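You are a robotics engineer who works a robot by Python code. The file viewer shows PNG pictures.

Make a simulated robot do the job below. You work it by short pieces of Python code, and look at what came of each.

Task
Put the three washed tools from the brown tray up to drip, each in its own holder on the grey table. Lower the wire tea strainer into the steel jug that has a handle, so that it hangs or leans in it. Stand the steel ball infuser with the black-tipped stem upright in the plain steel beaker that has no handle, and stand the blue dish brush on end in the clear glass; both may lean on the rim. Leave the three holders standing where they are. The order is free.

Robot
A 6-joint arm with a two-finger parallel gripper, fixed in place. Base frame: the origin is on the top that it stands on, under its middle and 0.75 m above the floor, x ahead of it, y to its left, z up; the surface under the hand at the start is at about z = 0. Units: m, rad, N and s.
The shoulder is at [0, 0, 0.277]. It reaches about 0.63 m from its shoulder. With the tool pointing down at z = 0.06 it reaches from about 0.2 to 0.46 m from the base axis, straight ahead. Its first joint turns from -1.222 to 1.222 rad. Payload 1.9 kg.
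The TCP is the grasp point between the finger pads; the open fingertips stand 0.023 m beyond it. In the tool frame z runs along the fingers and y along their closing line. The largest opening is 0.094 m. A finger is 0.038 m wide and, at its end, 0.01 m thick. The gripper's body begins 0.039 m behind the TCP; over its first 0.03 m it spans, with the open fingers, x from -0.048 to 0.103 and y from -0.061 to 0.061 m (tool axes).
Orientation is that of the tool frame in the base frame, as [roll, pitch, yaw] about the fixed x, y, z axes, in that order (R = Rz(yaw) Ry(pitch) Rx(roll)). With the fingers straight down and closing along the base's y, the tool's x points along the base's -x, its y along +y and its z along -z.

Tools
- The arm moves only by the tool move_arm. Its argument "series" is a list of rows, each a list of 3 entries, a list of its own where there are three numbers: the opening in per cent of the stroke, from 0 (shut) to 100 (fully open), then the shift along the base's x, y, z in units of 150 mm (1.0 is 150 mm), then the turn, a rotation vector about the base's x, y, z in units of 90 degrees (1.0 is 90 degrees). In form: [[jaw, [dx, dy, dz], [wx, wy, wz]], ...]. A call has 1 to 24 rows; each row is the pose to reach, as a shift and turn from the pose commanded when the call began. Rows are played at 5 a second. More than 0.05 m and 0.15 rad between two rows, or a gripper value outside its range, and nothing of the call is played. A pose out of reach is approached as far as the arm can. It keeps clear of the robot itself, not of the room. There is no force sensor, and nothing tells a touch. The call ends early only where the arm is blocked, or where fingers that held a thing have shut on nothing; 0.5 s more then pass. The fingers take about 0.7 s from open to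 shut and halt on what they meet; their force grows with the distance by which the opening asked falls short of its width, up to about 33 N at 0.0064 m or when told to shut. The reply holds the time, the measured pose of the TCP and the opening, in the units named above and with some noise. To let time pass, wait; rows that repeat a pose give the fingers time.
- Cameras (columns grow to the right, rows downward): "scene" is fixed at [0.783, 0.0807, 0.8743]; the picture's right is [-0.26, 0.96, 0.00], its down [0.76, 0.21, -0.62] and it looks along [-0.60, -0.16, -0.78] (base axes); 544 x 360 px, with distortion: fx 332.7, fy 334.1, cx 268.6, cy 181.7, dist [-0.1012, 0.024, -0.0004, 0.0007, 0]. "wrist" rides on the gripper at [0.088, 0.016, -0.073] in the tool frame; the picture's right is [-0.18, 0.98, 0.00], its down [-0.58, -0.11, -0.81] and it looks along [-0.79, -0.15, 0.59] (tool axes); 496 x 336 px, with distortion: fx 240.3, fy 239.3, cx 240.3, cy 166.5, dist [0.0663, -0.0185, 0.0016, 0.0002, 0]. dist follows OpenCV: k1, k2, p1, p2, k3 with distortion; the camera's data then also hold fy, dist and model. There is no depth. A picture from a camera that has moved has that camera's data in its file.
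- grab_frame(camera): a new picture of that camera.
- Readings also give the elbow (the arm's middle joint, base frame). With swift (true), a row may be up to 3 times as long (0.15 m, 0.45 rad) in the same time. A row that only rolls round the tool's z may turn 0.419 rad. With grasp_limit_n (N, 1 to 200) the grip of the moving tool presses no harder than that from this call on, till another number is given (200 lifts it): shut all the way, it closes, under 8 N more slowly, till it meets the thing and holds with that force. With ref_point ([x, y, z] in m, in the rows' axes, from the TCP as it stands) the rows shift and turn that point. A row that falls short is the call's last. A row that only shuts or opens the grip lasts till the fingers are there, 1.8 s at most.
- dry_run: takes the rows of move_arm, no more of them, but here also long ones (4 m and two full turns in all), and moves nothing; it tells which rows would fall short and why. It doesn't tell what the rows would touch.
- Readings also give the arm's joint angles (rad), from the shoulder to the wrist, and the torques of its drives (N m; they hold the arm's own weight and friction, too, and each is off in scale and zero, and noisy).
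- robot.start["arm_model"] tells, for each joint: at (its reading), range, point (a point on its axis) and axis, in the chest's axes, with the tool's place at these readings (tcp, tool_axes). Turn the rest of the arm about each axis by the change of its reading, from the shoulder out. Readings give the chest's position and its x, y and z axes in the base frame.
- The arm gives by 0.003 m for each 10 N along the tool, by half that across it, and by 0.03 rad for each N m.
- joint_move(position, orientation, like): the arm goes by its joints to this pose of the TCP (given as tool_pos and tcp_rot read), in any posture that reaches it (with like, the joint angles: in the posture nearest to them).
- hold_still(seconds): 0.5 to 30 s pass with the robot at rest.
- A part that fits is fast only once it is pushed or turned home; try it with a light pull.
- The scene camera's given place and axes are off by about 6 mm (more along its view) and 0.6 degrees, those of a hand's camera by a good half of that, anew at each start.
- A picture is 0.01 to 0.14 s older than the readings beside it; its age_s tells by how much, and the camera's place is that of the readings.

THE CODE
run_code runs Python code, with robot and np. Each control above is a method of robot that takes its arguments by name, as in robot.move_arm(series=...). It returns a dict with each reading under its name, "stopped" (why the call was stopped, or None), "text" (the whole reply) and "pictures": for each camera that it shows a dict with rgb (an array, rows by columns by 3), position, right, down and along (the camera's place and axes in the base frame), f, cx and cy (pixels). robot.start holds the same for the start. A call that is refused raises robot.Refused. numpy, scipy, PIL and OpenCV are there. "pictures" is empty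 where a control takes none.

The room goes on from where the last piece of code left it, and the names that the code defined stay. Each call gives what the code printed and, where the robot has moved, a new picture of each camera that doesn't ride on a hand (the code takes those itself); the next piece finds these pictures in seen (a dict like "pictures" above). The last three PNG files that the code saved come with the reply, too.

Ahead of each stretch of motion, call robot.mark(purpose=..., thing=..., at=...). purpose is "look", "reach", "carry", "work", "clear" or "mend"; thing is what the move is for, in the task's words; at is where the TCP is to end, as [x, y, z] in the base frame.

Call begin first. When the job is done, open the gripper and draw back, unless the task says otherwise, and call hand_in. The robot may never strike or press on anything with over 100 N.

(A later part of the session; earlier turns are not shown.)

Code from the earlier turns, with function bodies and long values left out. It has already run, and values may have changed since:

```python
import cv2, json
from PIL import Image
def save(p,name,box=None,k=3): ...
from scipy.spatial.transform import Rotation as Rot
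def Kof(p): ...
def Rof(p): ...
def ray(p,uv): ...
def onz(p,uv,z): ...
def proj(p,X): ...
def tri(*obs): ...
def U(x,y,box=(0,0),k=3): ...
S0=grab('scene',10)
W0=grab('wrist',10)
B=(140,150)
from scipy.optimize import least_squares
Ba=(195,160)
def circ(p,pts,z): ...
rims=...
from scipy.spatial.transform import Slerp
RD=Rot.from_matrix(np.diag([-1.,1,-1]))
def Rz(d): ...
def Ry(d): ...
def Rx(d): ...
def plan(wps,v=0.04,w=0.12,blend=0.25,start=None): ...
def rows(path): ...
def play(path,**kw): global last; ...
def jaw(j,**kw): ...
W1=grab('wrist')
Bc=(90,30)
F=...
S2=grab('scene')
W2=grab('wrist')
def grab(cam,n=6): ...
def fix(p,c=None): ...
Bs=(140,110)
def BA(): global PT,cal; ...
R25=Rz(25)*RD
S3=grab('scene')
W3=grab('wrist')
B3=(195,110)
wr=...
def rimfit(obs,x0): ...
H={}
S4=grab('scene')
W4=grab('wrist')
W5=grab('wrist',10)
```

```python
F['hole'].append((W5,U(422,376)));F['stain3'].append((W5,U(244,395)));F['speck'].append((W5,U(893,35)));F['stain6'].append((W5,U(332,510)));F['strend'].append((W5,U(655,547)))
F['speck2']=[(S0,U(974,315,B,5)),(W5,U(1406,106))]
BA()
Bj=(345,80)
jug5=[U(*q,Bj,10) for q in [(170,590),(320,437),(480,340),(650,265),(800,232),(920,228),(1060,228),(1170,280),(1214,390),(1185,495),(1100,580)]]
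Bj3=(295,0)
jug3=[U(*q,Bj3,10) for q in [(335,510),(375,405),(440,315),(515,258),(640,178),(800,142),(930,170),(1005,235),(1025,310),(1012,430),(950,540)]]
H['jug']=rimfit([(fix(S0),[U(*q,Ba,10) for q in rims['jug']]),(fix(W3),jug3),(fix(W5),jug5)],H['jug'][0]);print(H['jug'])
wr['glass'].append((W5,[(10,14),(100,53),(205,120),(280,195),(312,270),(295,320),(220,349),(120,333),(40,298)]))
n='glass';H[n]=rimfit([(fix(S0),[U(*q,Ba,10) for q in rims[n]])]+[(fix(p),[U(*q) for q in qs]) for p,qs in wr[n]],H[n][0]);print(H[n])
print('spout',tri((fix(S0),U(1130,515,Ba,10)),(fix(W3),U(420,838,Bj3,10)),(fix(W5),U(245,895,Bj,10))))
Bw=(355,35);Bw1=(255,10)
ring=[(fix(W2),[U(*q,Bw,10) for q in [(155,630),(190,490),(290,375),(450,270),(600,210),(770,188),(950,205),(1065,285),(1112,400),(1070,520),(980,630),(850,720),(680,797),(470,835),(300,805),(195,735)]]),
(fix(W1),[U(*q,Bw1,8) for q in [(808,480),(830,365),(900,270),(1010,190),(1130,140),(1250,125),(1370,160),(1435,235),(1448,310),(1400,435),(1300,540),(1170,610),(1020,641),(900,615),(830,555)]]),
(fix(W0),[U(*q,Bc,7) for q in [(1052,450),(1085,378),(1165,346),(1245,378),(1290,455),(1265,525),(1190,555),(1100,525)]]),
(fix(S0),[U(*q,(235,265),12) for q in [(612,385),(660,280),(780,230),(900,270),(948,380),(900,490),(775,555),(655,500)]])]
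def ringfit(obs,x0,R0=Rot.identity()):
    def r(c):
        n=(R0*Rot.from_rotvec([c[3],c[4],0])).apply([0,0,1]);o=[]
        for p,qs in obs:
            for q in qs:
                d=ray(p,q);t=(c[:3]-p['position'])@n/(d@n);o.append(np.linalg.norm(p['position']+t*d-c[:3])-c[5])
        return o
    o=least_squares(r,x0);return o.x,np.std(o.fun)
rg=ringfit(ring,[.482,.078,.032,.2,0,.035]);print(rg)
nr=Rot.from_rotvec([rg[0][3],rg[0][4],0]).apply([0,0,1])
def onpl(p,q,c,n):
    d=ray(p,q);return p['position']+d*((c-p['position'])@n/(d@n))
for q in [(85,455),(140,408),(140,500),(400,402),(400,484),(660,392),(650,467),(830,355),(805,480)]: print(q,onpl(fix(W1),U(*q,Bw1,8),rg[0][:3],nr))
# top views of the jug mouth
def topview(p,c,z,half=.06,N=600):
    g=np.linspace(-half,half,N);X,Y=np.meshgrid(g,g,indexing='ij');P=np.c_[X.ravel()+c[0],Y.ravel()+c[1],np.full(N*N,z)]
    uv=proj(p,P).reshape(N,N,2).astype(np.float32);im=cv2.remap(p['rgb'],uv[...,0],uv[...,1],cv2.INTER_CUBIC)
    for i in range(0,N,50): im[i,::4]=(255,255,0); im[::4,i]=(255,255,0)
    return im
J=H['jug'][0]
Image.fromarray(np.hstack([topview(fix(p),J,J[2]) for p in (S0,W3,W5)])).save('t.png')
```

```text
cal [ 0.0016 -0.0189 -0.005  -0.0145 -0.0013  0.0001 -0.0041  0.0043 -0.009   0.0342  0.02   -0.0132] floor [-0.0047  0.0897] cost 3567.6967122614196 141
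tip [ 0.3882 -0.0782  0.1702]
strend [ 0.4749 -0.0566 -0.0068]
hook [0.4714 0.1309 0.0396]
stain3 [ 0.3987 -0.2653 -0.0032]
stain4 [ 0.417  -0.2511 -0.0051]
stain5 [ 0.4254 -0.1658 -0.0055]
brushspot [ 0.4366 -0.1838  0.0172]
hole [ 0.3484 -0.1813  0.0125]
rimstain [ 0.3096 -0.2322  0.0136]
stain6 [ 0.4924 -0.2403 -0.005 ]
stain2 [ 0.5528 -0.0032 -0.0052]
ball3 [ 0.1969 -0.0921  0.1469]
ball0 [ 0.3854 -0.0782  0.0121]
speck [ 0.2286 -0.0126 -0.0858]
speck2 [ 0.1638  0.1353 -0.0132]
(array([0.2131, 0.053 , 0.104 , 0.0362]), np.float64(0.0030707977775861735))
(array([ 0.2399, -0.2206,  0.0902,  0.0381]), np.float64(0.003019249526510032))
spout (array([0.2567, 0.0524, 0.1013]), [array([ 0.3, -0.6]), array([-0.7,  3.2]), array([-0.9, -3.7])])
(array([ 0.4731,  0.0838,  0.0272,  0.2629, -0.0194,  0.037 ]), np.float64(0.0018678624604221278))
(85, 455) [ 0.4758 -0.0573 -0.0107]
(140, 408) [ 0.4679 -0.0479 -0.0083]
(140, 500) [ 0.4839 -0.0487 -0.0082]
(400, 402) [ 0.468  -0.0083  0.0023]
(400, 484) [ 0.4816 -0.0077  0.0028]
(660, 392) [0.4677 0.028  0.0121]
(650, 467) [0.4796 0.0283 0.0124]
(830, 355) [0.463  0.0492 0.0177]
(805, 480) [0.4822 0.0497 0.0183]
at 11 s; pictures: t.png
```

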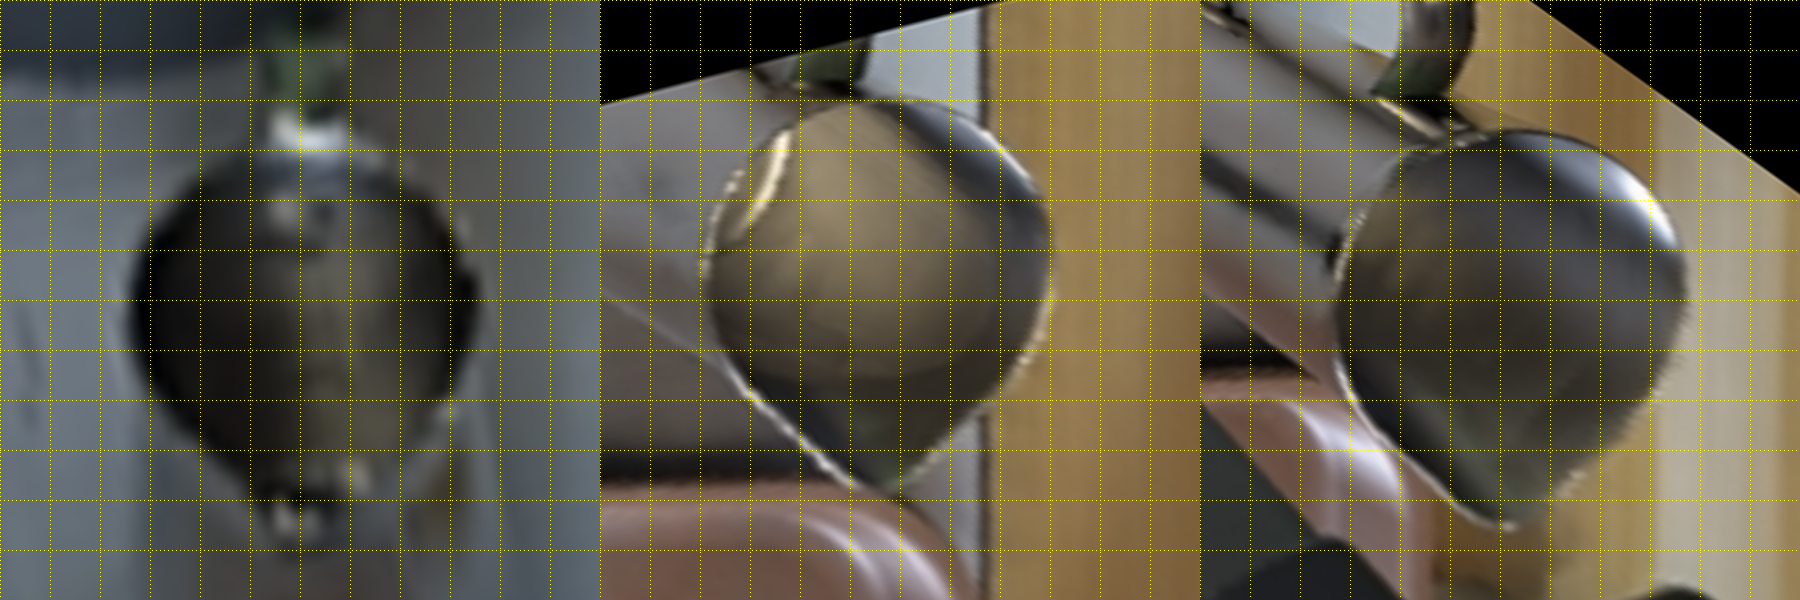

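```python
F['speck'].pop(); F['speck3']=[(S0,U(875,463,Ba,10)),(W5,U(893,35))]
cal=np.zeros(12);BA()
for n in F: print(n,[np.round(proj(fix(p),PT[n])[0]-uv,1).tolist() for p,uv in F[n]])
H['jug']=rimfit([(fix(S0),[U(*q,Ba,10) for q in rims['jug']]),(fix(W3),jug3),(fix(W5),jug5)],H['jug'][0]);print(H['jug'])
n='glass';H[n]=rimfit([(fix(S0),[U(*q,Ba,10) for q in rims[n]])]+[(fix(p),[U(*q) for q in qs]) for p,qs in wr[n]],H[n][0]);print(H[n])
print('spout',tri((fix(S0),U(1130,515,Ba,10)),(fix(W3),U(420,838,Bj3,10)),(fix(W5),U(245,895,Bj,10))))
ring=[(fix(p),r[1]) for p,r in zip((W2,W1,W0,S0),ring)]
rg=ringfit(ring,[.482,.078,.032,.2,0,.035]);print(rg)
nr=Rot.from_rotvec([rg[0][3],rg[0][4],0]).apply([0,0,1])
for q in [(85,455),(140,408),(140,500),(400,402),(400,484),(660,392),(650,467),(830,355),(805,480)]: print(q,onpl(fix(W1),U(*q,Bw1,8),rg[0][:3],nr))
J=H['jug'][0]
Image.fromarray(np.hstack([topview(fix(p),J,J[2]) for p in (S0,W3,W5)])).save('t.png')
# jug outer profile from silhouettes
def prof(p,q,c):
    d=ray(p,q);o=p['position'];t=(c[:2]-o[:2])@d[:2]/(d[:2]@d[:2]);P=o+t*d;return round(P[2],4),round(np.linalg.norm(P[:2]-c[:2]),4)
print([prof(fix(W5),U(*q),J) for q in [(1072,440),(1055,405),(1030,355),(1000,300),(975,245),(972,210),(1320,228),(1290,175),(1260,125)]])
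print([prof(fix(W3),U(*q,Bj3,10),J) for q in [(305,600),(260,520),(200,420),(150,340),(110,250)]])
G=H['glass'][0];print([prof(fix(W5),U(*q),G) for q in [(325,270),(350,205),(375,140),(390,90),(385,40),(0,60),(50,165),(95,255)]])
```

```text
cal [-0.0008  0.002  -0.0035  0.0046 -0.0029  0.0003 -0.003   0.0037 -0.0011  0.0049  0.0044  0.0092] floor [0.0012 0.09  ] cost 54.97558995380122 143
tip [ 0.3946 -0.0799  0.172 ]
strend [ 0.4829 -0.0604  0.0034]
hook [0.4841 0.1218 0.0472]
stain3 [ 0.4051 -0.2628  0.0015]
stain4 [ 0.4232 -0.2484  0.001 ]
stain5 [ 0.4334 -0.1654  0.0012]
brushspot [ 0.4423 -0.1825  0.0255]
hole [ 0.3567 -0.1799  0.0172]
rimstain [ 0.3177 -0.2293  0.0209]
stain6 [ 0.498  -0.2409  0.001 ]
stain2 [ 0.563  -0.0096  0.0013]
ball3 [ 0.2057 -0.0895  0.1534]
ball0 [ 0.393  -0.0787  0.0235]
speck [ 0.2528 -0.0203 -0.0028]
speck2 [0.1793 0.1272 0.0007]
speck3 [ 0.197  -0.0384 -0.    ]
tip [[-0.3, 0.5], [-0.6, 0.3], [0.3, -0.3]]
strend [[0.2, -0.9], [0.2, 0.3], [0.1, 0.0], [0.2, 0.8], [-0.1, -1.4]]
hook [[-0.5, 0.8], [-0.5, 0.6], [-0.6, -0.1], [0.8, -0.3]]
stain3 [[-0.1, 0.1], [0.1, -0.2], [0.5, -0.4], [-0.3, 0.3], [0.3, 0.8], [-0.4, -0.8]]
stain4 [[-0.1, 0.2], [0.2, 0.0], [-0.1, -0.4], [-0.3, 0.3], [0.4, 0.3]]
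stain5 [[-0.2, 0.0], [0.1, -0.0], [-0.1, -0.2], [0.1, 0.1], [-0.1, 0.2]]
brushspot [[-0.2, 0.4], [-0.0, -1.2], [-0.1, -0.6], [-0.1, 0.9], [0.2, 0.3]]
hole [[0.2, -0.2], [-0.2, 0.2], [-0.1, 0.6], [0.1, -0.5]]
rimstain [[-0.1, -0.1], [0.0, -0.0]]
stain6 [[-0.4, -0.1], [0.2, -0.6], [-0.8, 0.2], [0.6, 0.4], [0.1, 1.0]]
stain2 [[0.8, -0.3], [1.5, -0.9], [-1.2, 0.5]]
ball3 [[0.5, -0.0], [-0.1, 0.0]]
ball0 [[0.1, -0.1], [-0.1, 0.1], [0.1, -0.2]]
speck [[0.1, -0.0], [-0.1, -0.0]]
speck2 [[0.0, -0.0], [-0.0, -0.0]]
speck3 [[-0.1, 0.0], [0.0, 0.0]]
(array([0.2237, 0.0506, 0.1095, 0.035 ]), np.float64(0.0006386867643118567))
(array([ 0.2446, -0.2193,  0.0903,  0.0391]), np.float64(0.0012237024716420298))
spout (array([0.2675, 0.0495, 0.1087]), [array([ 0.4, -0.3]), array([-0.8,  0.8]), array([-0.3, -1. ])])
(array([ 0.4837,  0.0759,  0.0372,  0.2298, -0.0382,  0.0361]), np.float64(0.000783607863593781))
(85, 455) [ 0.4819 -0.0612  0.005 ]
(140, 408) [ 0.4747 -0.052   0.0069]
(140, 500) [ 0.49   -0.0533  0.0072]
(400, 402) [ 0.4763 -0.0143  0.0158]
(400, 484) [ 0.4895 -0.0139  0.0163]
(660, 392) [0.4774 0.0207 0.024 ]
(650, 467) [0.4889 0.0208 0.0245]
(830, 355) [0.4737 0.0415 0.0287]
(805, 480) [0.4923 0.0416 0.0294]
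[(np.float64(0.102), np.float64(0.035)), (np.float64(0.0876), np.float64(0.0358)), (np.float64(0.0647), np.float64(0.0374)), (np.float64(0.0356), np.float64(0.0401)), (np.float64(0.0027), np.float64(0.0418)), (np.float64(-0.0186), np.float64(0.0388)), (np.float64(0.073), np.float64(0.0365)), (np.float64(0.0516), np.float64(0.0387)), (np.float64(0.0284), np.float64(0.0408))]
[(np.float64(0.0935), np.float64(0.0342)), (np.float64(0.0741), np.float64(0.0357)), (np.float64(0.0474), np.float64(0.0383)), (np.float64(0.0238), np.float64(0.0408)), (np.float64(-0.0036), np.float64(0.042))]
[(np.float64(0.0748), np.float64(0.0393)), (np.float64(0.0454), np.float64(0.0376)), (np.float64(0.0107), np.float64(0.0357)), (np.float64(-0.0193), np.float64(0.033)), (np.float64(-0.0458), np.float64(0.0251)), (np.float64(0.0762), np.float64(0.0276)), (np.float64(0.0895), np.float64(0.0118)), (np.float64(0.1035), np.float64(0.0024))]
at 11 s; pictures: t.png
```

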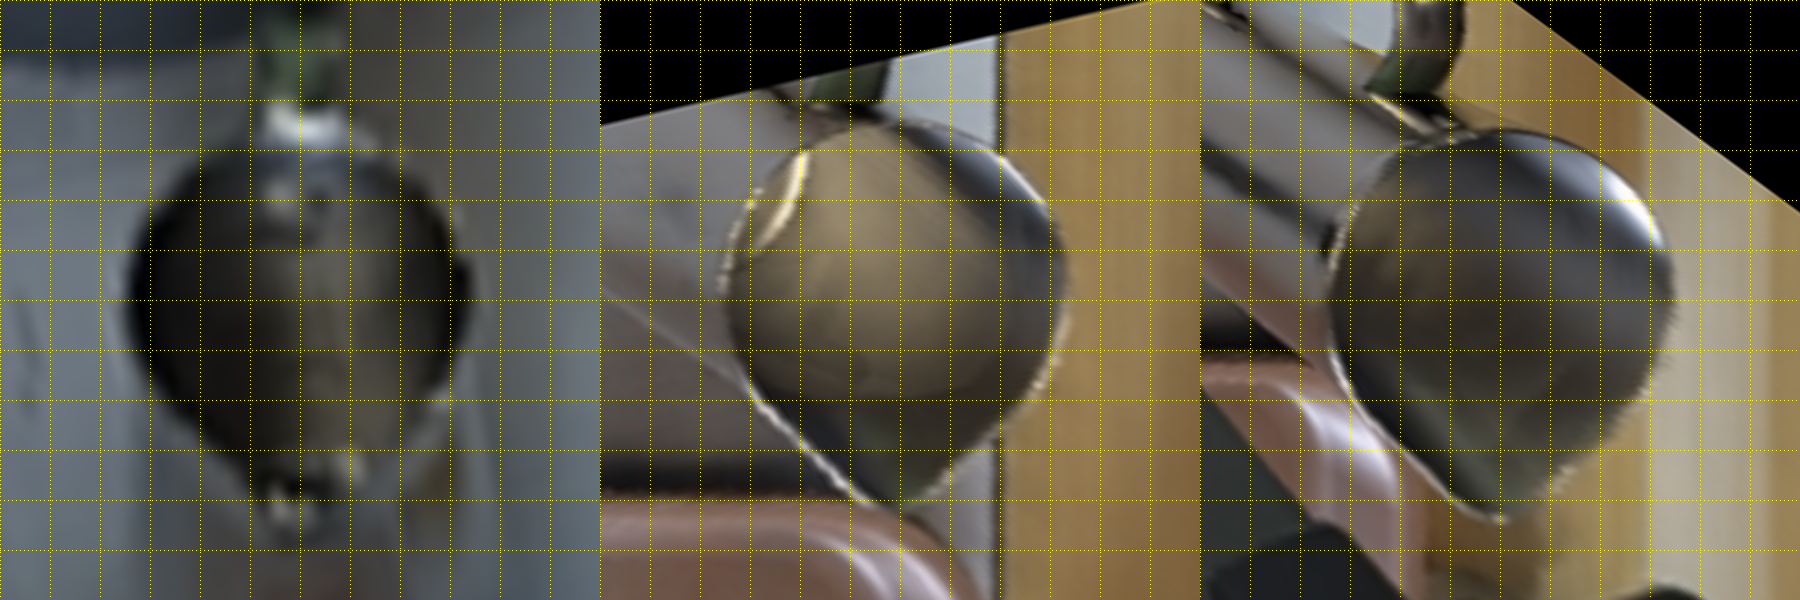

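```python
Bb=(170,220);Bb3=(120,45)
s=fix(S0);w3=fix(W3)
print('head top centre',tri((s,U(237,848,Bb,10)),(w3,U(326,902,Bb3,8))))
print('head far edge',tri((s,U(218,915,Bb,10)),(w3,U(327,948,Bb3,8))))
print('neck end',tri((s,U(245,835,Bb,10)),(w3,U(325,908,Bb3,8))))
for q in [(222,980),(185,950),(160,915),(270,972),(305,935),(335,900),(345,865)]: print('bristle',q,onz(s,U(*q,Bb,10),.004),onz(s,U(*q,Bb,10),.015))
for q in [(255,830),(270,795),(390,790),(420,805),(438,840)]: print('bristle w3',q,onz(w3,U(*q,Bb3,8),.004),onz(w3,U(*q,Bb3,8),.015))
for a,b,z in [((270,170),(390,170),.01),((270,300),(395,300),.012),((273,440),(391,440),.015),((280,560),(378,560),.018),((288,700),(358,700),.024)]:
    print(onz(w3,U(*a,Bb3,8),z),onz(w3,U(*b,Bb3,8),z))
for a,b,z in [((490,170),(565,190),.01),((432,300),(515,330),.012),((385,410),(460,440),.016),((325,550),(385,575),.022)]:
    print('s',onz(s,U(*a,Bb,10),z),onz(s,U(*b,Bb,10),z))
AM=robot.start['arm_model']
def fk(q):
    R=np.eye(3);t=np.zeros(3);pts=[]
    for i in range(7):
        p=np.array(AM['point'][i]);a=np.array(AM['axis'][i]);pts.append(R@p+t+[0,0,.277])
        Ri=Rot.from_rotvec(a*(q[i]-AM['at'][i])).as_matrix();t=R@(p-Ri@p)+t;R=R@Ri
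    return R@np.array(AM['tcp'])+t+[0,0,.277],Rot.from_matrix(R@np.array(AM['tool_axes']).T),np.array(pts)
def ik(p,R,q0):
    idx=[0,1,3,4,5,6]
    def full(x): q=np.zeros(7);q[idx]=x;return q
    def r(x):
        P,Q,_=fk(full(x));return np.r_[P-p,.2*(Q*R.inv()).as_rotvec(),1e-4*(x-np.array(q0)[idx])]
    o=least_squares(r,np.array(q0)[idx]);return full(o.x),np.linalg.norm(o.fun[:6])
def trace(path,q=None):
    q=last['joint angles'] if q is None else q
    for p,R,j in path:
        q,e=ik(p,R,q);P=fk(q)[2];print(np.round(p,3),np.round(q,2),round(e,4),'wr',np.round(P[5],3),'el',np.round(P[3],3))
    return q
Rg=Ry(-5)*RD
path=plan([([0.2033,-0.0878,0.225],R25,45,.7),([0.30,-0.125,0.225],Rz(12)*RD,45),([0.405,-0.18,0.17],Rg,48),([0.408,-0.18,0.10],Rg,48,.8)])
q=trace(path);print(robot.dry_run(series=rows(path))['text'])
```

```text
head top centre (array([ 0.5727, -0.1795,  0.0323]), [array([-0.2, -0.1]), array([ 0.3, -0. ])])
head far edge (array([ 0.5905, -0.1779,  0.0349]), [array([-0.6, -0.2]), array([ 0.8, -0.1])])
neck end (array([ 0.57  , -0.1783,  0.0362]), [array([-0.5, -0.1]), array([ 0.6, -0.1])])
bristle (222, 980) [ 0.5986 -0.1781  0.004 ] [ 0.601  -0.1749  0.015 ]
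bristle (185, 950) [ 0.5942 -0.1904  0.004 ] [ 0.5966 -0.187   0.015 ]
bristle (160, 915) [ 0.5876 -0.2003  0.004 ] [ 0.5901 -0.1967  0.015 ]
bristle (270, 972) [ 0.5932 -0.1669  0.004 ] [ 0.5957 -0.1638  0.015 ]
bristle (305, 935) [ 0.5818 -0.1618  0.004 ] [ 0.5844 -0.1587  0.015 ]
bristle (335, 900) [ 0.5711 -0.1576  0.004 ] [ 0.5738 -0.1546  0.015 ]
bristle (345, 865) [ 0.5618 -0.1584  0.004 ] [ 0.5646 -0.1554  0.015 ]
bristle w3 (255, 830) [ 0.5812 -0.205   0.004 ] [ 0.5674 -0.2022  0.015 ]
bristle w3 (270, 795) [ 0.5644 -0.2003  0.004 ] [ 0.5511 -0.1976  0.015 ]
bristle w3 (390, 790) [ 0.5541 -0.1679  0.004 ] [ 0.5411 -0.1662  0.015 ]
bristle w3 (420, 805) [ 0.5586 -0.1596  0.004 ] [ 0.5454 -0.1581  0.015 ]
bristle w3 (438, 840) [ 0.5731 -0.1542  0.004 ] [ 0.5595 -0.1529  0.015 ]
[ 0.3635 -0.1914  0.01  ] [ 0.3574 -0.1684  0.01  ]
[ 0.3925 -0.1922  0.012 ] [ 0.3859 -0.167   0.012 ]
[ 0.4272 -0.1924  0.015 ] [ 0.4206 -0.1671  0.015 ]
[ 0.4603 -0.1915  0.018 ] [ 0.4545 -0.1693  0.018 ]
[ 0.5019 -0.1898  0.024 ] [ 0.4975 -0.1729  0.024 ]
s [ 0.3594 -0.1917  0.01  ] [ 0.3598 -0.1679  0.01  ]
s [ 0.4048 -0.1924  0.012 ] [ 0.4073 -0.166   0.012 ]
s [ 0.4422 -0.1916  0.016 ] [ 0.445  -0.1681  0.016 ]
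s [ 0.4877 -0.1905  0.022 ] [ 0.4899 -0.1721  0.022 ]
[ 0.203 -0.088  0.171] [ 0.41  0.35  0.    2.34 -0.13  0.52 -0.98] 0.0 wr [ 0.203 -0.088  0.338] el [ 0.103 -0.044  0.51 ]
[ 0.203 -0.088  0.191] [ 0.41  0.28  0.    2.31 -0.16  0.64 -1.01] 0.0 wr [ 0.203 -0.088  0.358] el [ 0.087 -0.038  0.518]
[ 0.208 -0.09   0.213] [ 0.41  0.22  0.    2.24 -0.2   0.79 -1.04] 0.0 wr [ 0.208 -0.09   0.38 ] el [ 0.074 -0.032  0.523]
[ 0.228 -0.097  0.224] [ 0.4   0.26  0.    2.11 -0.24  0.89 -1.02] 0.0 wr [ 0.228 -0.097  0.391] el [ 0.083 -0.035  0.519]
[ 0.261 -0.11   0.225] [ 0.4   0.37  0.    1.93 -0.26  0.98 -0.96] 0.0 wr [ 0.261 -0.11   0.392] el [ 0.107 -0.045  0.508]
[ 0.295 -0.124  0.222] [ 0.4   0.49  0.    1.73 -0.28  1.07 -0.91] 0.0 wr [ 0.294 -0.124  0.389] el [ 0.132 -0.056  0.492]
[ 0.326 -0.139  0.211] [ 0.41  0.62  0.    1.55 -0.29  1.11 -0.87] 0.0 wr [ 0.322 -0.139  0.378] el [ 0.156 -0.067  0.472]
[ 0.356 -0.154  0.196] [ 0.42  0.76  0.    1.36 -0.29  1.15 -0.84] 0.0 wr [ 0.348 -0.155  0.363] el [ 0.178 -0.079  0.447]
[ 0.384 -0.169  0.18 ] [ 0.43  0.9   0.    1.14 -0.3   1.21 -0.82] 0.0 wr [ 0.372 -0.169  0.346] el [ 0.198 -0.09   0.417]
[ 0.402 -0.178  0.158] [ 0.43  1.03  0.    0.98 -0.3   1.24 -0.8 ] 0.0 wr [ 0.388 -0.178  0.324] el [ 0.212 -0.097  0.389]
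[ 0.407 -0.18   0.131] [ 0.43  1.11  0.    0.95 -0.28  1.18 -0.77] 0.0 wr [ 0.392 -0.18   0.297] el [ 0.219 -0.101  0.371]
[ 0.408 -0.18   0.109] [ 0.43  1.16  0.    0.95 -0.26  1.12 -0.76] 0.0 wr [ 0.393 -0.18   0.275] el [ 0.224 -0.102  0.357]
[ 0.408 -0.18   0.1  ] [ 0.43  1.18  0.    0.94 -0.25  1.1  -0.75] 0.0 wr [ 0.393 -0.18   0.266] el [ 0.225 -0.103  0.352]
every row is in reach
at 11 s; pictures: scene
```

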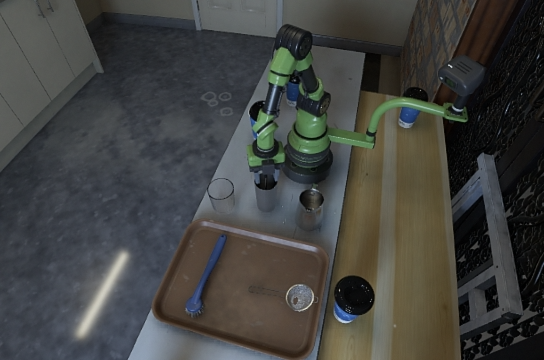

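```python
path=plan([([0.2033,-0.0878,0.225],R25,45,.7),([0.30,-0.125,0.215],Rz(12)*RD,48),([0.402,-0.179,0.14],Rg,52),([0.407,-0.179,0.07],Rg,52,.8)])
robot.mark(purpose='reach',thing='blue dish brush',at=[0.41,-0.179,0.031])
play(path)
S6=grab('scene');W6=grab('wrist'); save(W6,'w.png'); save(S6,'s.png',(140,110,390,360),4)
```

```text
time_s: 14.0
tool_pos: [0.4067, -0.1788, 0.0706]
tcp_rot: [3.141, 0.083, 3.14]
grip_width: 0.0482
joint angles: [0.429, 1.257, 0.0, 0.93, -0.23, 1.026, -0.731]
joint torques: [-0.15, -10.16, -0.42, -3.32, 0.19, -0.06, 0.08]
elbow: [0.2279, -0.1066, 0.3285]
joints allow a turn about the tool's z of: [3.665, -2.269]
chest position: [0.0001, -0.0006, 0.2769]
chest axes: [[1.0, 0.0, 0.0], [0.0, 1.0, 0.0], [0.0, 0.0, 1.0]]
err [-0.0003  0.0002  0.0006] [ 0.0006  0.0043 -0.0015]
at 14 s; pictures: scene, w.png, s.png
```

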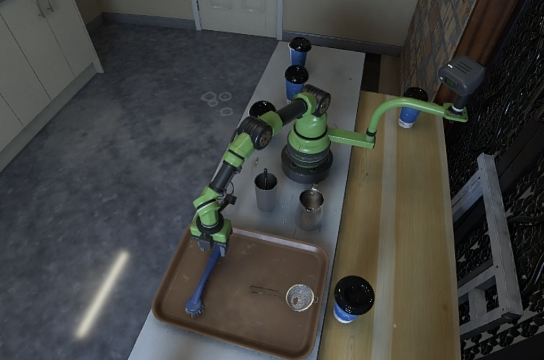

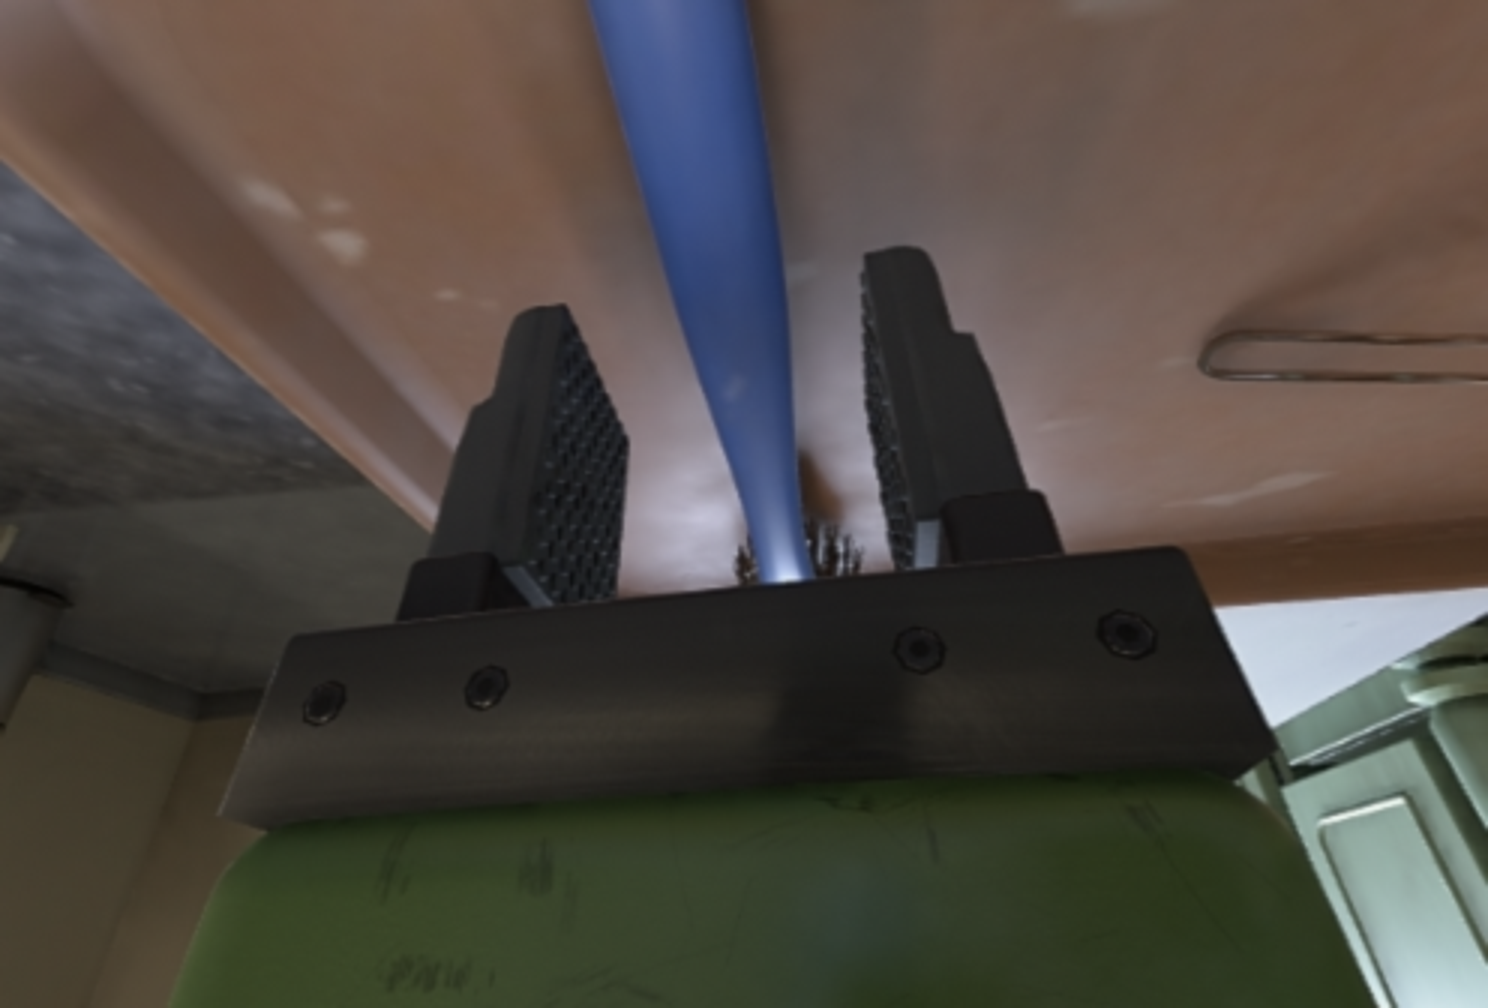

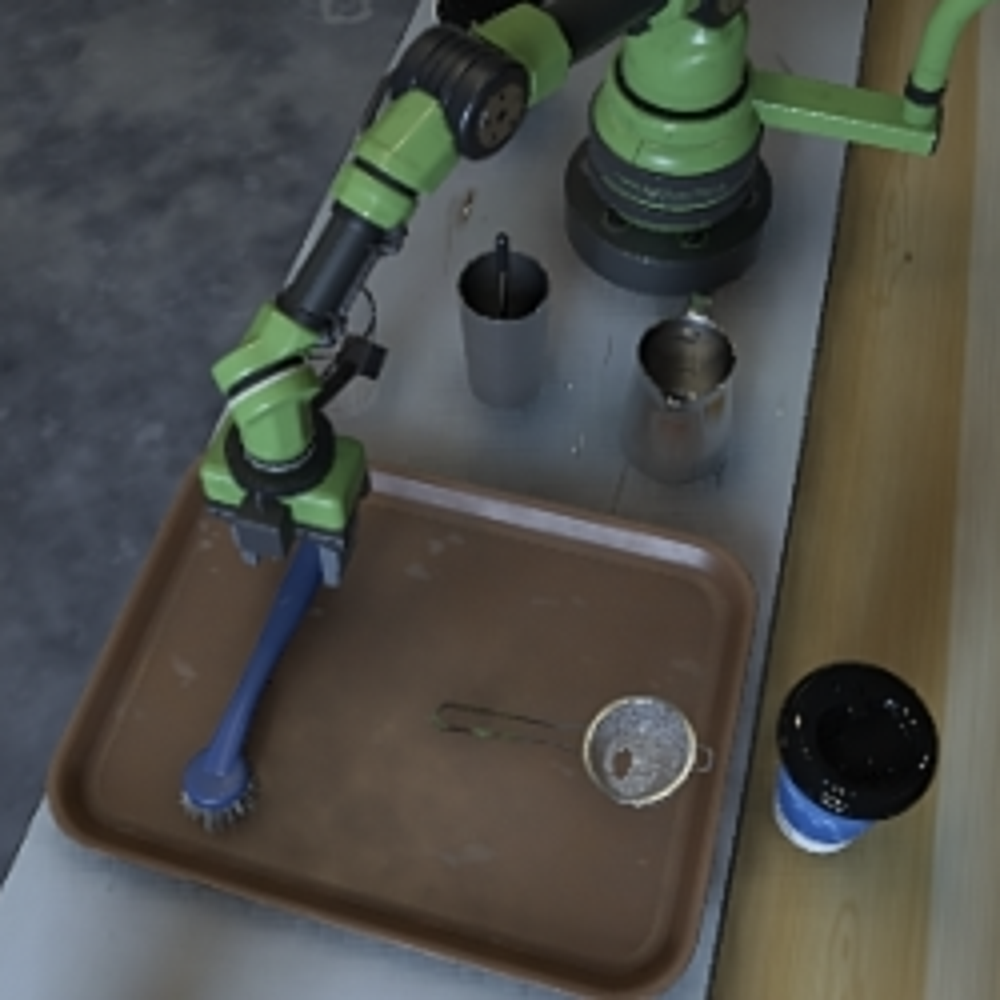

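```python
F['stain3'].append((W6,U(343,243)));F['stain4'].append((W6,U(449,294)));F['brushspot'].append((W6,U(735,387)));F['strend'].append((W6,U(1208,357)))
BA()
w6=fix(W6)
for a,b,z in [((588,2),(745,2),.011),((625,130),(765,130),.013),((658,280),(787,280),.016),((700,400),(796,400),.02),((737,480),(800,480),.024)]:
    print(onz(w6,U(*a),z),onz(w6,U(*b),z))
# placing pose: brush axis (+x at grasp) straight down, tool pointing at azimuth az
def Rplace(az,pitch=90): return Rz(az-180)*Ry(pitch)*Rg
Rp=Rplace(-125);print(Rp.as_matrix(),(Rp*Rg.inv()).magnitude())
```

```text
cal [-0.0013  0.0008 -0.0017  0.005  -0.0029  0.0015 -0.0037  0.0048 -0.0028  0.0028  0.0055  0.0056] floor [0.0053 0.0887] cost 78.17651959747728 151
tip [ 0.394  -0.0804  0.1743]
strend [ 0.4821 -0.0612  0.0075]
hook [0.4829 0.1208 0.0494]
stain3 [ 0.405  -0.2626  0.0057]
stain4 [ 0.4229 -0.2479  0.0054]
stain5 [ 0.4327 -0.1656  0.0053]
brushspot [ 0.4414 -0.1824  0.0302]
hole [ 0.3568 -0.1804  0.0204]
rimstain [ 0.318  -0.229   0.0258]
stain6 [ 0.4972 -0.2406  0.0051]
stain2 [ 0.5613 -0.0102  0.0053]
ball3 [ 0.2056 -0.0904  0.1556]
ball0 [ 0.3923 -0.0794  0.0267]
speck [ 0.2527 -0.0215 -0.    ]
speck2 [0.1787 0.126  0.0024]
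speck3 [ 0.1968 -0.0395  0.0023]
[ 0.368  -0.1931  0.011 ] [ 0.3727 -0.1687  0.011 ]
[ 0.3878 -0.1931  0.013 ] [ 0.3928 -0.1682  0.013 ]
[ 0.4197 -0.1954  0.016 ] [ 0.4254 -0.1677  0.016 ]
[ 0.4567 -0.1939  0.02  ] [ 0.462  -0.1694  0.02  ]
[ 0.4901 -0.1898  0.024 ] [ 0.4942 -0.1716  0.024 ]
[[-0.05   -0.8192 -0.5714]
 [-0.0714  0.5736 -0.816 ]
 [ 0.9962  0.     -0.0872]] 1.7856574857530723
at 14 s; pictures: none, as the robot has not moved
```

```python
play(plan([([0.411,-0.1785,0.033],Rg,48,.5)]))
jaw(0,grasp_limit_n=25)
Gb=(np.array(last['tool_pos']),Rot.from_euler('xyz',last['tcp_rot']))
S7=grab('scene');W7=grab('wrist'); save(W7,'w.png',None,2); save(S7,'s.png',(140,110,390,360),4)
```

```text
time_s: 15.3
tool_pos: [0.4104, -0.179, 0.0339]
tcp_rot: [3.141, 0.083, 3.14]
grip_width: 0.0452
joint angles: [0.424, 1.384, 0.0, 0.826, -0.222, 0.998, -0.717]
joint torques: [0.16, -9.93, -0.5, -3.14, 0.16, -0.06, 0.03]
elbow: [0.2333, -0.1027, 0.3009]
joints allow a turn about the tool's z of: [3.665, -2.269]
chest position: [0.0001, -0.0006, 0.2769]
chest axes: [[1.0, 0.0, 0.0], [0.0, 1.0, 0.0], [0.0, 0.0, 1.0]]
err [-0.0006 -0.0005  0.0009] [ 0.0006  0.0043 -0.0015]
time_s: 16.3
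tool_pos: [0.4103, -0.179, 0.0336]
tcp_rot: [-3.141, 0.087, 3.141]
grip_width: 0.024
joint angles: [0.424, 1.384, 0.0, 0.826, -0.22, 0.997, -0.717]
joint torques: [-0.14, -10.36, -0.5, -3.54, 0.07, 0.13, 0.01]
elbow: [0.2333, -0.1027, 0.3009]
joints allow a turn about the tool's z of: [3.665, -2.269]
chest position: [0.0001, -0.0006, 0.2769]
chest axes: [[1.0, 0.0, 0.0], [0.0, 1.0, 0.0], [0.0, 0.0, 1.0]]
err [-0.0007 -0.0005  0.0006] [-0.0006  0.0003 -0.0006]
at 16 s; pictures: scene, w.png, s.png
```

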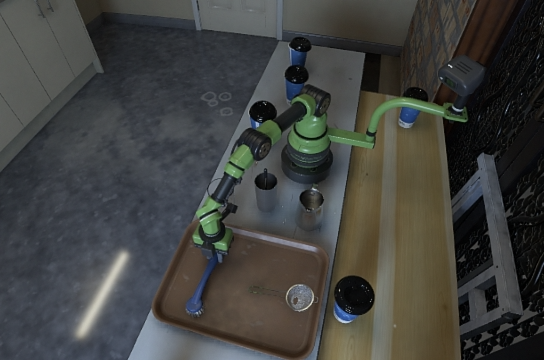

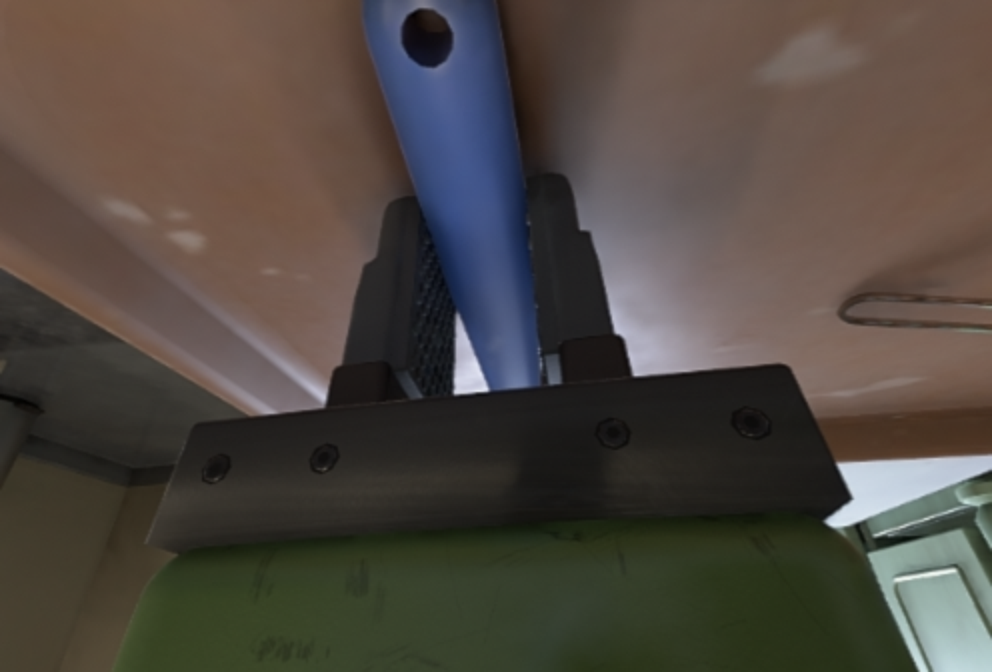

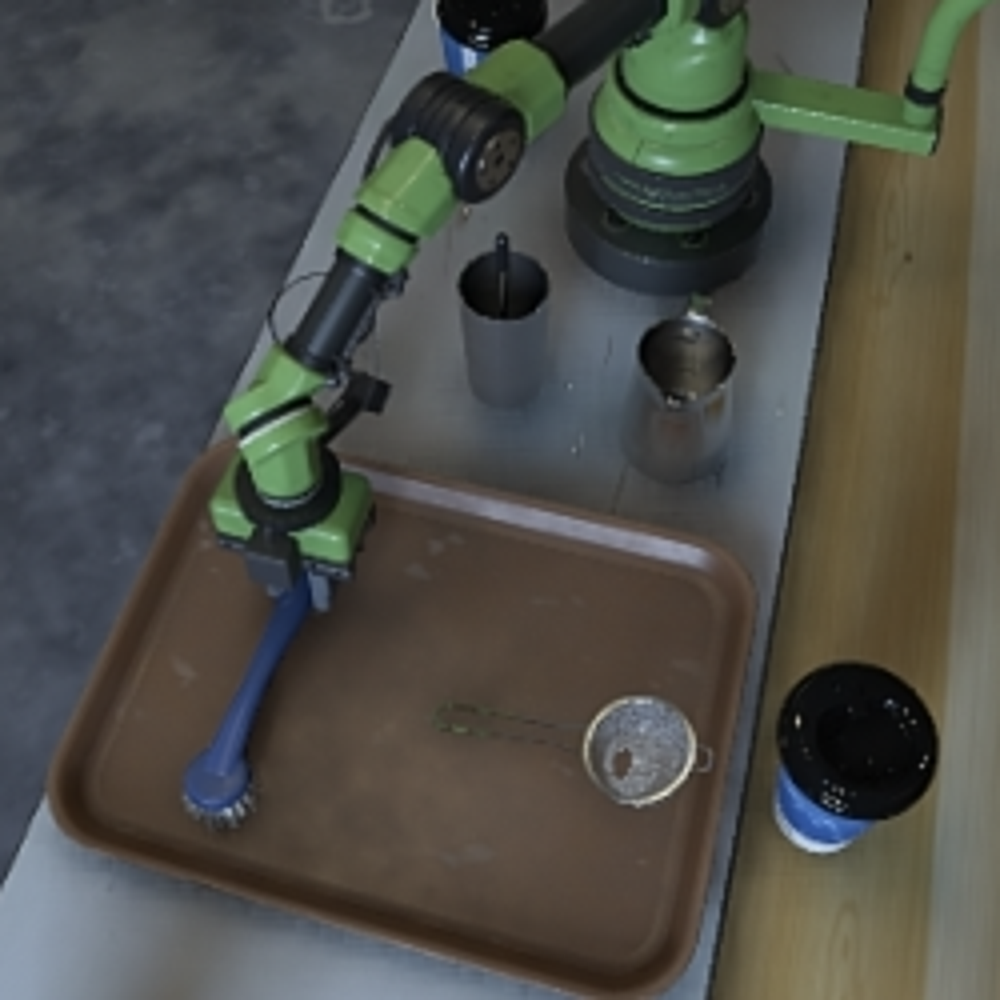

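```python
def boxpts(x,y,z,n=6): return np.array(np.meshgrid(np.linspace(*x,n),np.linspace(*y,n),np.linspace(*z,n))).reshape(3,-1).T
HAND=np.vstack([boxpts((-.019,.019),(-.04,.04),(-.039,.023)),boxpts((-.048,.05),(-.061,.061),(-.10,-.039)),boxpts((.05,.11),(-.01,.04),(-.10,-.05),4),boxpts((-.05,.05),(-.05,.05),(-.22,-.10))])
OBS={'beaker':(.204,-.089,.033,.121),'infuser':(.204,-.089,.007,.175),'jug':(.224,.051,.044,.11),'glass':(.2446,-.2185,.04,.092),'cup':(.46,.21,.05,.15)}
def clr(P):
    o={}
    for n,(x,y,r,h) in OBS.items():
        a=np.hypot(P[:,0]-x,P[:,1]-y)-r;b=P[:,2]-h
        o[n]=round(float(np.min(np.where((a<0)&(b<0),np.maximum(a,b),np.hypot(np.maximum(a,0),np.maximum(b,0))))),3)
    o['z']=round(float(P[:,2].min()),3);return o
BR=Gb[1].inv().apply(np.vstack([boxpts((.347,.55),(-.192,-.167),(.008,.038)),boxpts((.548,.60),(-.204,-.154),(.004,.04),3)])-Gb[0])
headT=Gb[1].inv().apply([.163,.001,-.012])
Rp=Rplace(-125);hoff=Rp.apply(headT);print(hoff)
GL=np.array([.2446,-.2185]);pa=np.r_[GL-hoff[:2],.305]
sl=Slerp([0,1],Rot.concatenate([Rg,Rp]))
path=plan([([0.408,-0.179,0.10],Rg,0,.7),([0.375,-0.195,0.22],sl(.3),0),([0.29,-0.21,0.32],sl(.88),0),(pa+[0,0,.008],Rp,0,.7),(pa,Rp,0,.4)])
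q=trace(path);print(len(path),robot.dry_run(series=rows(path))['text'])
for p,R,j in path: print(clr(R.apply(HAND)+p),clr(R.apply(BR)+p))
pe=np.r_[pa[:2],.195];trace([(pe,Rp,0)],q);print(clr(Rp.apply(HAND)+pe))
```

```text
[-0.0078 -0.0092 -0.163 ]
[ 0.411 -0.179  0.041] [ 0.42  1.36  0.    0.85 -0.22  1.   -0.72] 0.0 wr [ 0.396 -0.179  0.207] el [ 0.234 -0.106  0.308]
[ 0.41  -0.179  0.062] [ 0.42  1.29  0.    0.9  -0.23  1.03 -0.73] 0.0 wr [ 0.395 -0.179  0.229] el [ 0.232 -0.105  0.325]
[ 0.408 -0.179  0.089] [ 0.42  1.21  0.    0.93 -0.26  1.09 -0.74] 0.0 wr [ 0.395 -0.178  0.255] el [ 0.228 -0.103  0.344]
[ 0.403 -0.181  0.116] [ 0.42  1.16  0.    0.9  -0.36  1.23 -0.78] 0.0 wr [ 0.399 -0.176  0.283] el [ 0.225 -0.1    0.357]
[ 0.397 -0.185  0.142] [ 0.4   1.14  0.    0.81 -0.51  1.43 -0.86] 0.0 wr [ 0.406 -0.172  0.308] el [ 0.225 -0.095  0.362]
[ 0.389 -0.188  0.168] [ 0.38  1.14  0.    0.7  -0.69  1.67 -0.98] 0.0 wr [ 0.414 -0.166  0.332] el [ 0.227 -0.091  0.362]
[ 0.382 -0.191  0.194] [ 0.36  1.16  0.    0.54 -0.89  1.94 -1.16] 0.0 wr [ 0.421 -0.16   0.353] el [ 0.23  -0.088  0.356]
[ 0.375 -0.194  0.216] [ 0.35  1.23  0.    0.33 -1.16  2.25 -1.44] 0.0 wr [ 0.426 -0.154  0.369] el [ 0.236 -0.085  0.341]
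[ 0.366 -0.197  0.231] [ 0.33  1.26  0.    0.21 -1.42  2.48 -1.69] 0.0007 wr [ 0.428 -0.145  0.377] el [ 0.239 -0.081  0.333]
[ 0.356 -0.198  0.242] [ 0.31  1.28  0.    0.15 -1.69  2.67 -1.94] 0.0 wr [ 0.43  -0.137  0.379] el [ 0.242 -0.077  0.327]
[ 0.346 -0.2    0.254] [ 0.29  1.33  0.    0.04 -2.26  3.14 -2.52] 0.001 wr [ 0.43  -0.129  0.38 ] el [ 0.245 -0.074  0.315]
[ 0.337 -0.202  0.265] [ 0.27  1.09  0.    0.57 -2.91  3.84 -3.03] 0.0 wr [ 0.427 -0.12   0.379] el [ 0.231 -0.065  0.374]
[ 0.327 -0.203  0.276] [ 0.26  1.04  0.    0.7  -3.01  3.87 -3.07] 0.0 wr [ 0.424 -0.112  0.377] el [ 0.227 -0.06   0.387]
[ 0.318 -0.205  0.287] [ 0.24  0.99  0.    0.82 -3.11  3.88 -3.1 ] 0.0 wr [ 0.418 -0.104  0.375] el [ 0.222 -0.055  0.398]
[ 0.308 -0.207  0.298] [ 0.23  0.94  0.    0.94 -3.2   3.9  -3.13] 0.0 wr [ 0.411 -0.097  0.371] el [ 0.216 -0.051  0.41 ]
[ 0.299 -0.208  0.309] [ 0.22  0.89  0.    1.07 -3.29  3.92 -3.15] 0.0 wr [ 0.402 -0.091  0.367] el [ 0.21  -0.047  0.421]
[ 0.288 -0.21   0.317] [ 0.21  0.84  0.    1.2  -3.38  3.94 -3.16] 0.0 wr [ 0.39  -0.085  0.36 ] el [ 0.203 -0.044  0.431]
[ 0.274 -0.21   0.317] [ 0.21  0.79  0.    1.36 -3.46  3.98 -3.14] 0.0 wr [ 0.375 -0.08   0.349] el [ 0.196 -0.042  0.44 ]
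[ 0.261 -0.21   0.314] [ 0.21  0.76  0.    1.5  -3.52  4.02 -3.11] 0.0 wr [ 0.359 -0.076  0.335] el [ 0.192 -0.04   0.446]
[ 0.254 -0.209  0.308] [ 0.21  0.76  0.    1.58 -3.55  4.04 -3.08] 0.0 wr [ 0.35  -0.073  0.324] el [ 0.191 -0.04   0.447]
[ 0.252 -0.209  0.305] [ 0.21  0.76  0.    1.6  -3.56  4.05 -3.07] 0.0 wr [ 0.348 -0.073  0.32 ] el [ 0.192 -0.04   0.446]
21 every row is in reach
{'beaker': 0.069, 'infuser': 0.094, 'jug': 0.158, 'glass': 0.02, 'cup': 0.278, 'z': 0.016} {'beaker': 0.13, 'infuser': 0.156, 'jug': 0.206, 'glass': 0.066, 'cup': 0.324, 'z': 0.011}
{'beaker': 0.07, 'infuser': 0.094, 'jug': 0.159, 'glass': 0.022, 'cup': 0.278, 'z': 0.038} {'beaker': 0.129, 'infuser': 0.155, 'jug': 0.206, 'glass': 0.065, 'cup': 0.324, 'z': 0.033}
{'beaker': 0.071, 'infuser': 0.093, 'jug': 0.16, 'glass': 0.042, 'cup': 0.278, 'z': 0.064} {'beaker': 0.128, 'infuser': 0.154, 'jug': 0.206, 'glass': 0.063, 'cup': 0.323, 'z': 0.057}
{'beaker': 0.081, 'infuser': 0.095, 'jug': 0.17, 'glass': 0.073, 'cup': 0.278, 'z': 0.091} {'beaker': 0.125, 'infuser': 0.151, 'jug': 0.207, 'glass': 0.057, 'cup': 0.321, 'z': 0.074}
{'beaker': 0.102, 'infuser': 0.098, 'jug': 0.183, 'glass': 0.098, 'cup': 0.279, 'z': 0.115} {'beaker': 0.122, 'infuser': 0.148, 'jug': 0.21, 'glass': 0.059, 'cup': 0.316, 'z': 0.082}
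{'beaker': 0.13, 'infuser': 0.111, 'jug': 0.195, 'glass': 0.102, 'cup': 0.281, 'z': 0.138} {'beaker': 0.125, 'infuser': 0.145, 'jug': 0.218, 'glass': 0.078, 'cup': 0.312, 'z': 0.09}
{'beaker': 0.139, 'infuser': 0.133, 'jug': 0.21, 'glass': 0.112, 'cup': 0.286, 'z': 0.161} {'beaker': 0.137, 'infuser': 0.145, 'jug': 0.231, 'glass': 0.103, 'cup': 0.31, 'z': 0.098}
{'beaker': 0.143, 'infuser': 0.149, 'jug': 0.219, 'glass': 0.124, 'cup': 0.29, 'z': 0.181} {'beaker': 0.153, 'infuser': 0.15, 'jug': 0.245, 'glass': 0.124, 'cup': 0.306, 'z': 0.103}
{'beaker': 0.147, 'infuser': 0.146, 'jug': 0.225, 'glass': 0.132, 'cup': 0.293, 'z': 0.195} {'beaker': 0.167, 'infuser': 0.157, 'jug': 0.251, 'glass': 0.135, 'cup': 0.301, 'z': 0.102}
{'beaker': 0.15, 'infuser': 0.143, 'jug': 0.226, 'glass': 0.135, 'cup': 0.293, 'z': 0.205} {'beaker': 0.172, 'infuser': 0.164, 'jug': 0.253, 'glass': 0.137, 'cup': 0.298, 'z': 0.099}
{'beaker': 0.152, 'infuser': 0.143, 'jug': 0.225, 'glass': 0.138, 'cup': 0.292, 'z': 0.216} {'beaker': 0.172, 'infuser': 0.168, 'jug': 0.244, 'glass': 0.133, 'cup': 0.297, 'z': 0.098}
{'beaker': 0.152, 'infuser': 0.144, 'jug': 0.221, 'glass': 0.143, 'cup': 0.292, 'z': 0.228} {'beaker': 0.169, 'infuser': 0.169, 'jug': 0.234, 'glass': 0.124, 'cup': 0.3, 'z': 0.098}
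{'beaker': 0.156, 'infuser': 0.142, 'jug': 0.218, 'glass': 0.151, 'cup': 0.284, 'z': 0.24} {'beaker': 0.154, 'infuser': 0.168, 'jug': 0.226, 'glass': 0.105, 'cup': 0.306, 'z': 0.1}
{'beaker': 0.162, 'infuser': 0.143, 'jug': 0.217, 'glass': 0.161, 'cup': 0.273, 'z': 0.252} {'beaker': 0.138, 'infuser': 0.161, 'jug': 0.216, 'glass': 0.087, 'cup': 0.316, 'z': 0.103}
{'beaker': 0.164, 'infuser': 0.139, 'jug': 0.218, 'glass': 0.174, 'cup': 0.262, 'z': 0.264} {'beaker': 0.126, 'infuser': 0.147, 'jug': 0.207, 'glass': 0.065, 'cup': 0.329, 'z': 0.109}
{'beaker': 0.164, 'infuser': 0.133, 'jug': 0.22, 'glass': 0.187, 'cup': 0.253, 'z': 0.271} {'beaker': 0.114, 'infuser': 0.135, 'jug': 0.199, 'glass': 0.041, 'cup': 0.345, 'z': 0.117}
{'beaker': 0.163, 'infuser': 0.128, 'jug': 0.218, 'glass': 0.191, 'cup': 0.245, 'z': 0.276} {'beaker': 0.1, 'infuser': 0.121, 'jug': 0.196, 'glass': 0.031, 'cup': 0.362, 'z': 0.123}
{'beaker': 0.158, 'infuser': 0.118, 'jug': 0.209, 'glass': 0.187, 'cup': 0.238, 'z': 0.274} {'beaker': 0.084, 'infuser': 0.109, 'jug': 0.194, 'glass': 0.032, 'cup': 0.38, 'z': 0.124}
{'beaker': 0.151, 'infuser': 0.109, 'jug': 0.197, 'glass': 0.18, 'cup': 0.232, 'z': 0.27} {'beaker': 0.075, 'infuser': 0.101, 'jug': 0.195, 'glass': 0.03, 'cup': 0.396, 'z': 0.122}
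{'beaker': 0.145, 'infuser': 0.1, 'jug': 0.184, 'glass': 0.173, 'cup': 0.229, 'z': 0.264} {'beaker': 0.073, 'infuser': 0.099, 'jug': 0.197, 'glass': 0.026, 'cup': 0.407, 'z': 0.118}
{'beaker': 0.141, 'infuser': 0.097, 'jug': 0.179, 'glass': 0.169, 'cup': 0.227, 'z': 0.261} {'beaker': 0.072, 'infuser': 0.098, 'jug': 0.197, 'glass': 0.023, 'cup': 0.408, 'z': 0.115}
[ 0.252 -0.209  0.195] [ 0.21  1.08  0.    1.57 -3.61  4.22 -2.89] 0.0 wr [ 0.348 -0.073  0.21 ] el [ 0.234 -0.049  0.377]
{'beaker': 0.035, 'infuser': 0.041, 'jug': 0.094, 'glass': 0.061, 'cup': 0.19, 'z': 0.151}
at 16 s; pictures: scene
```

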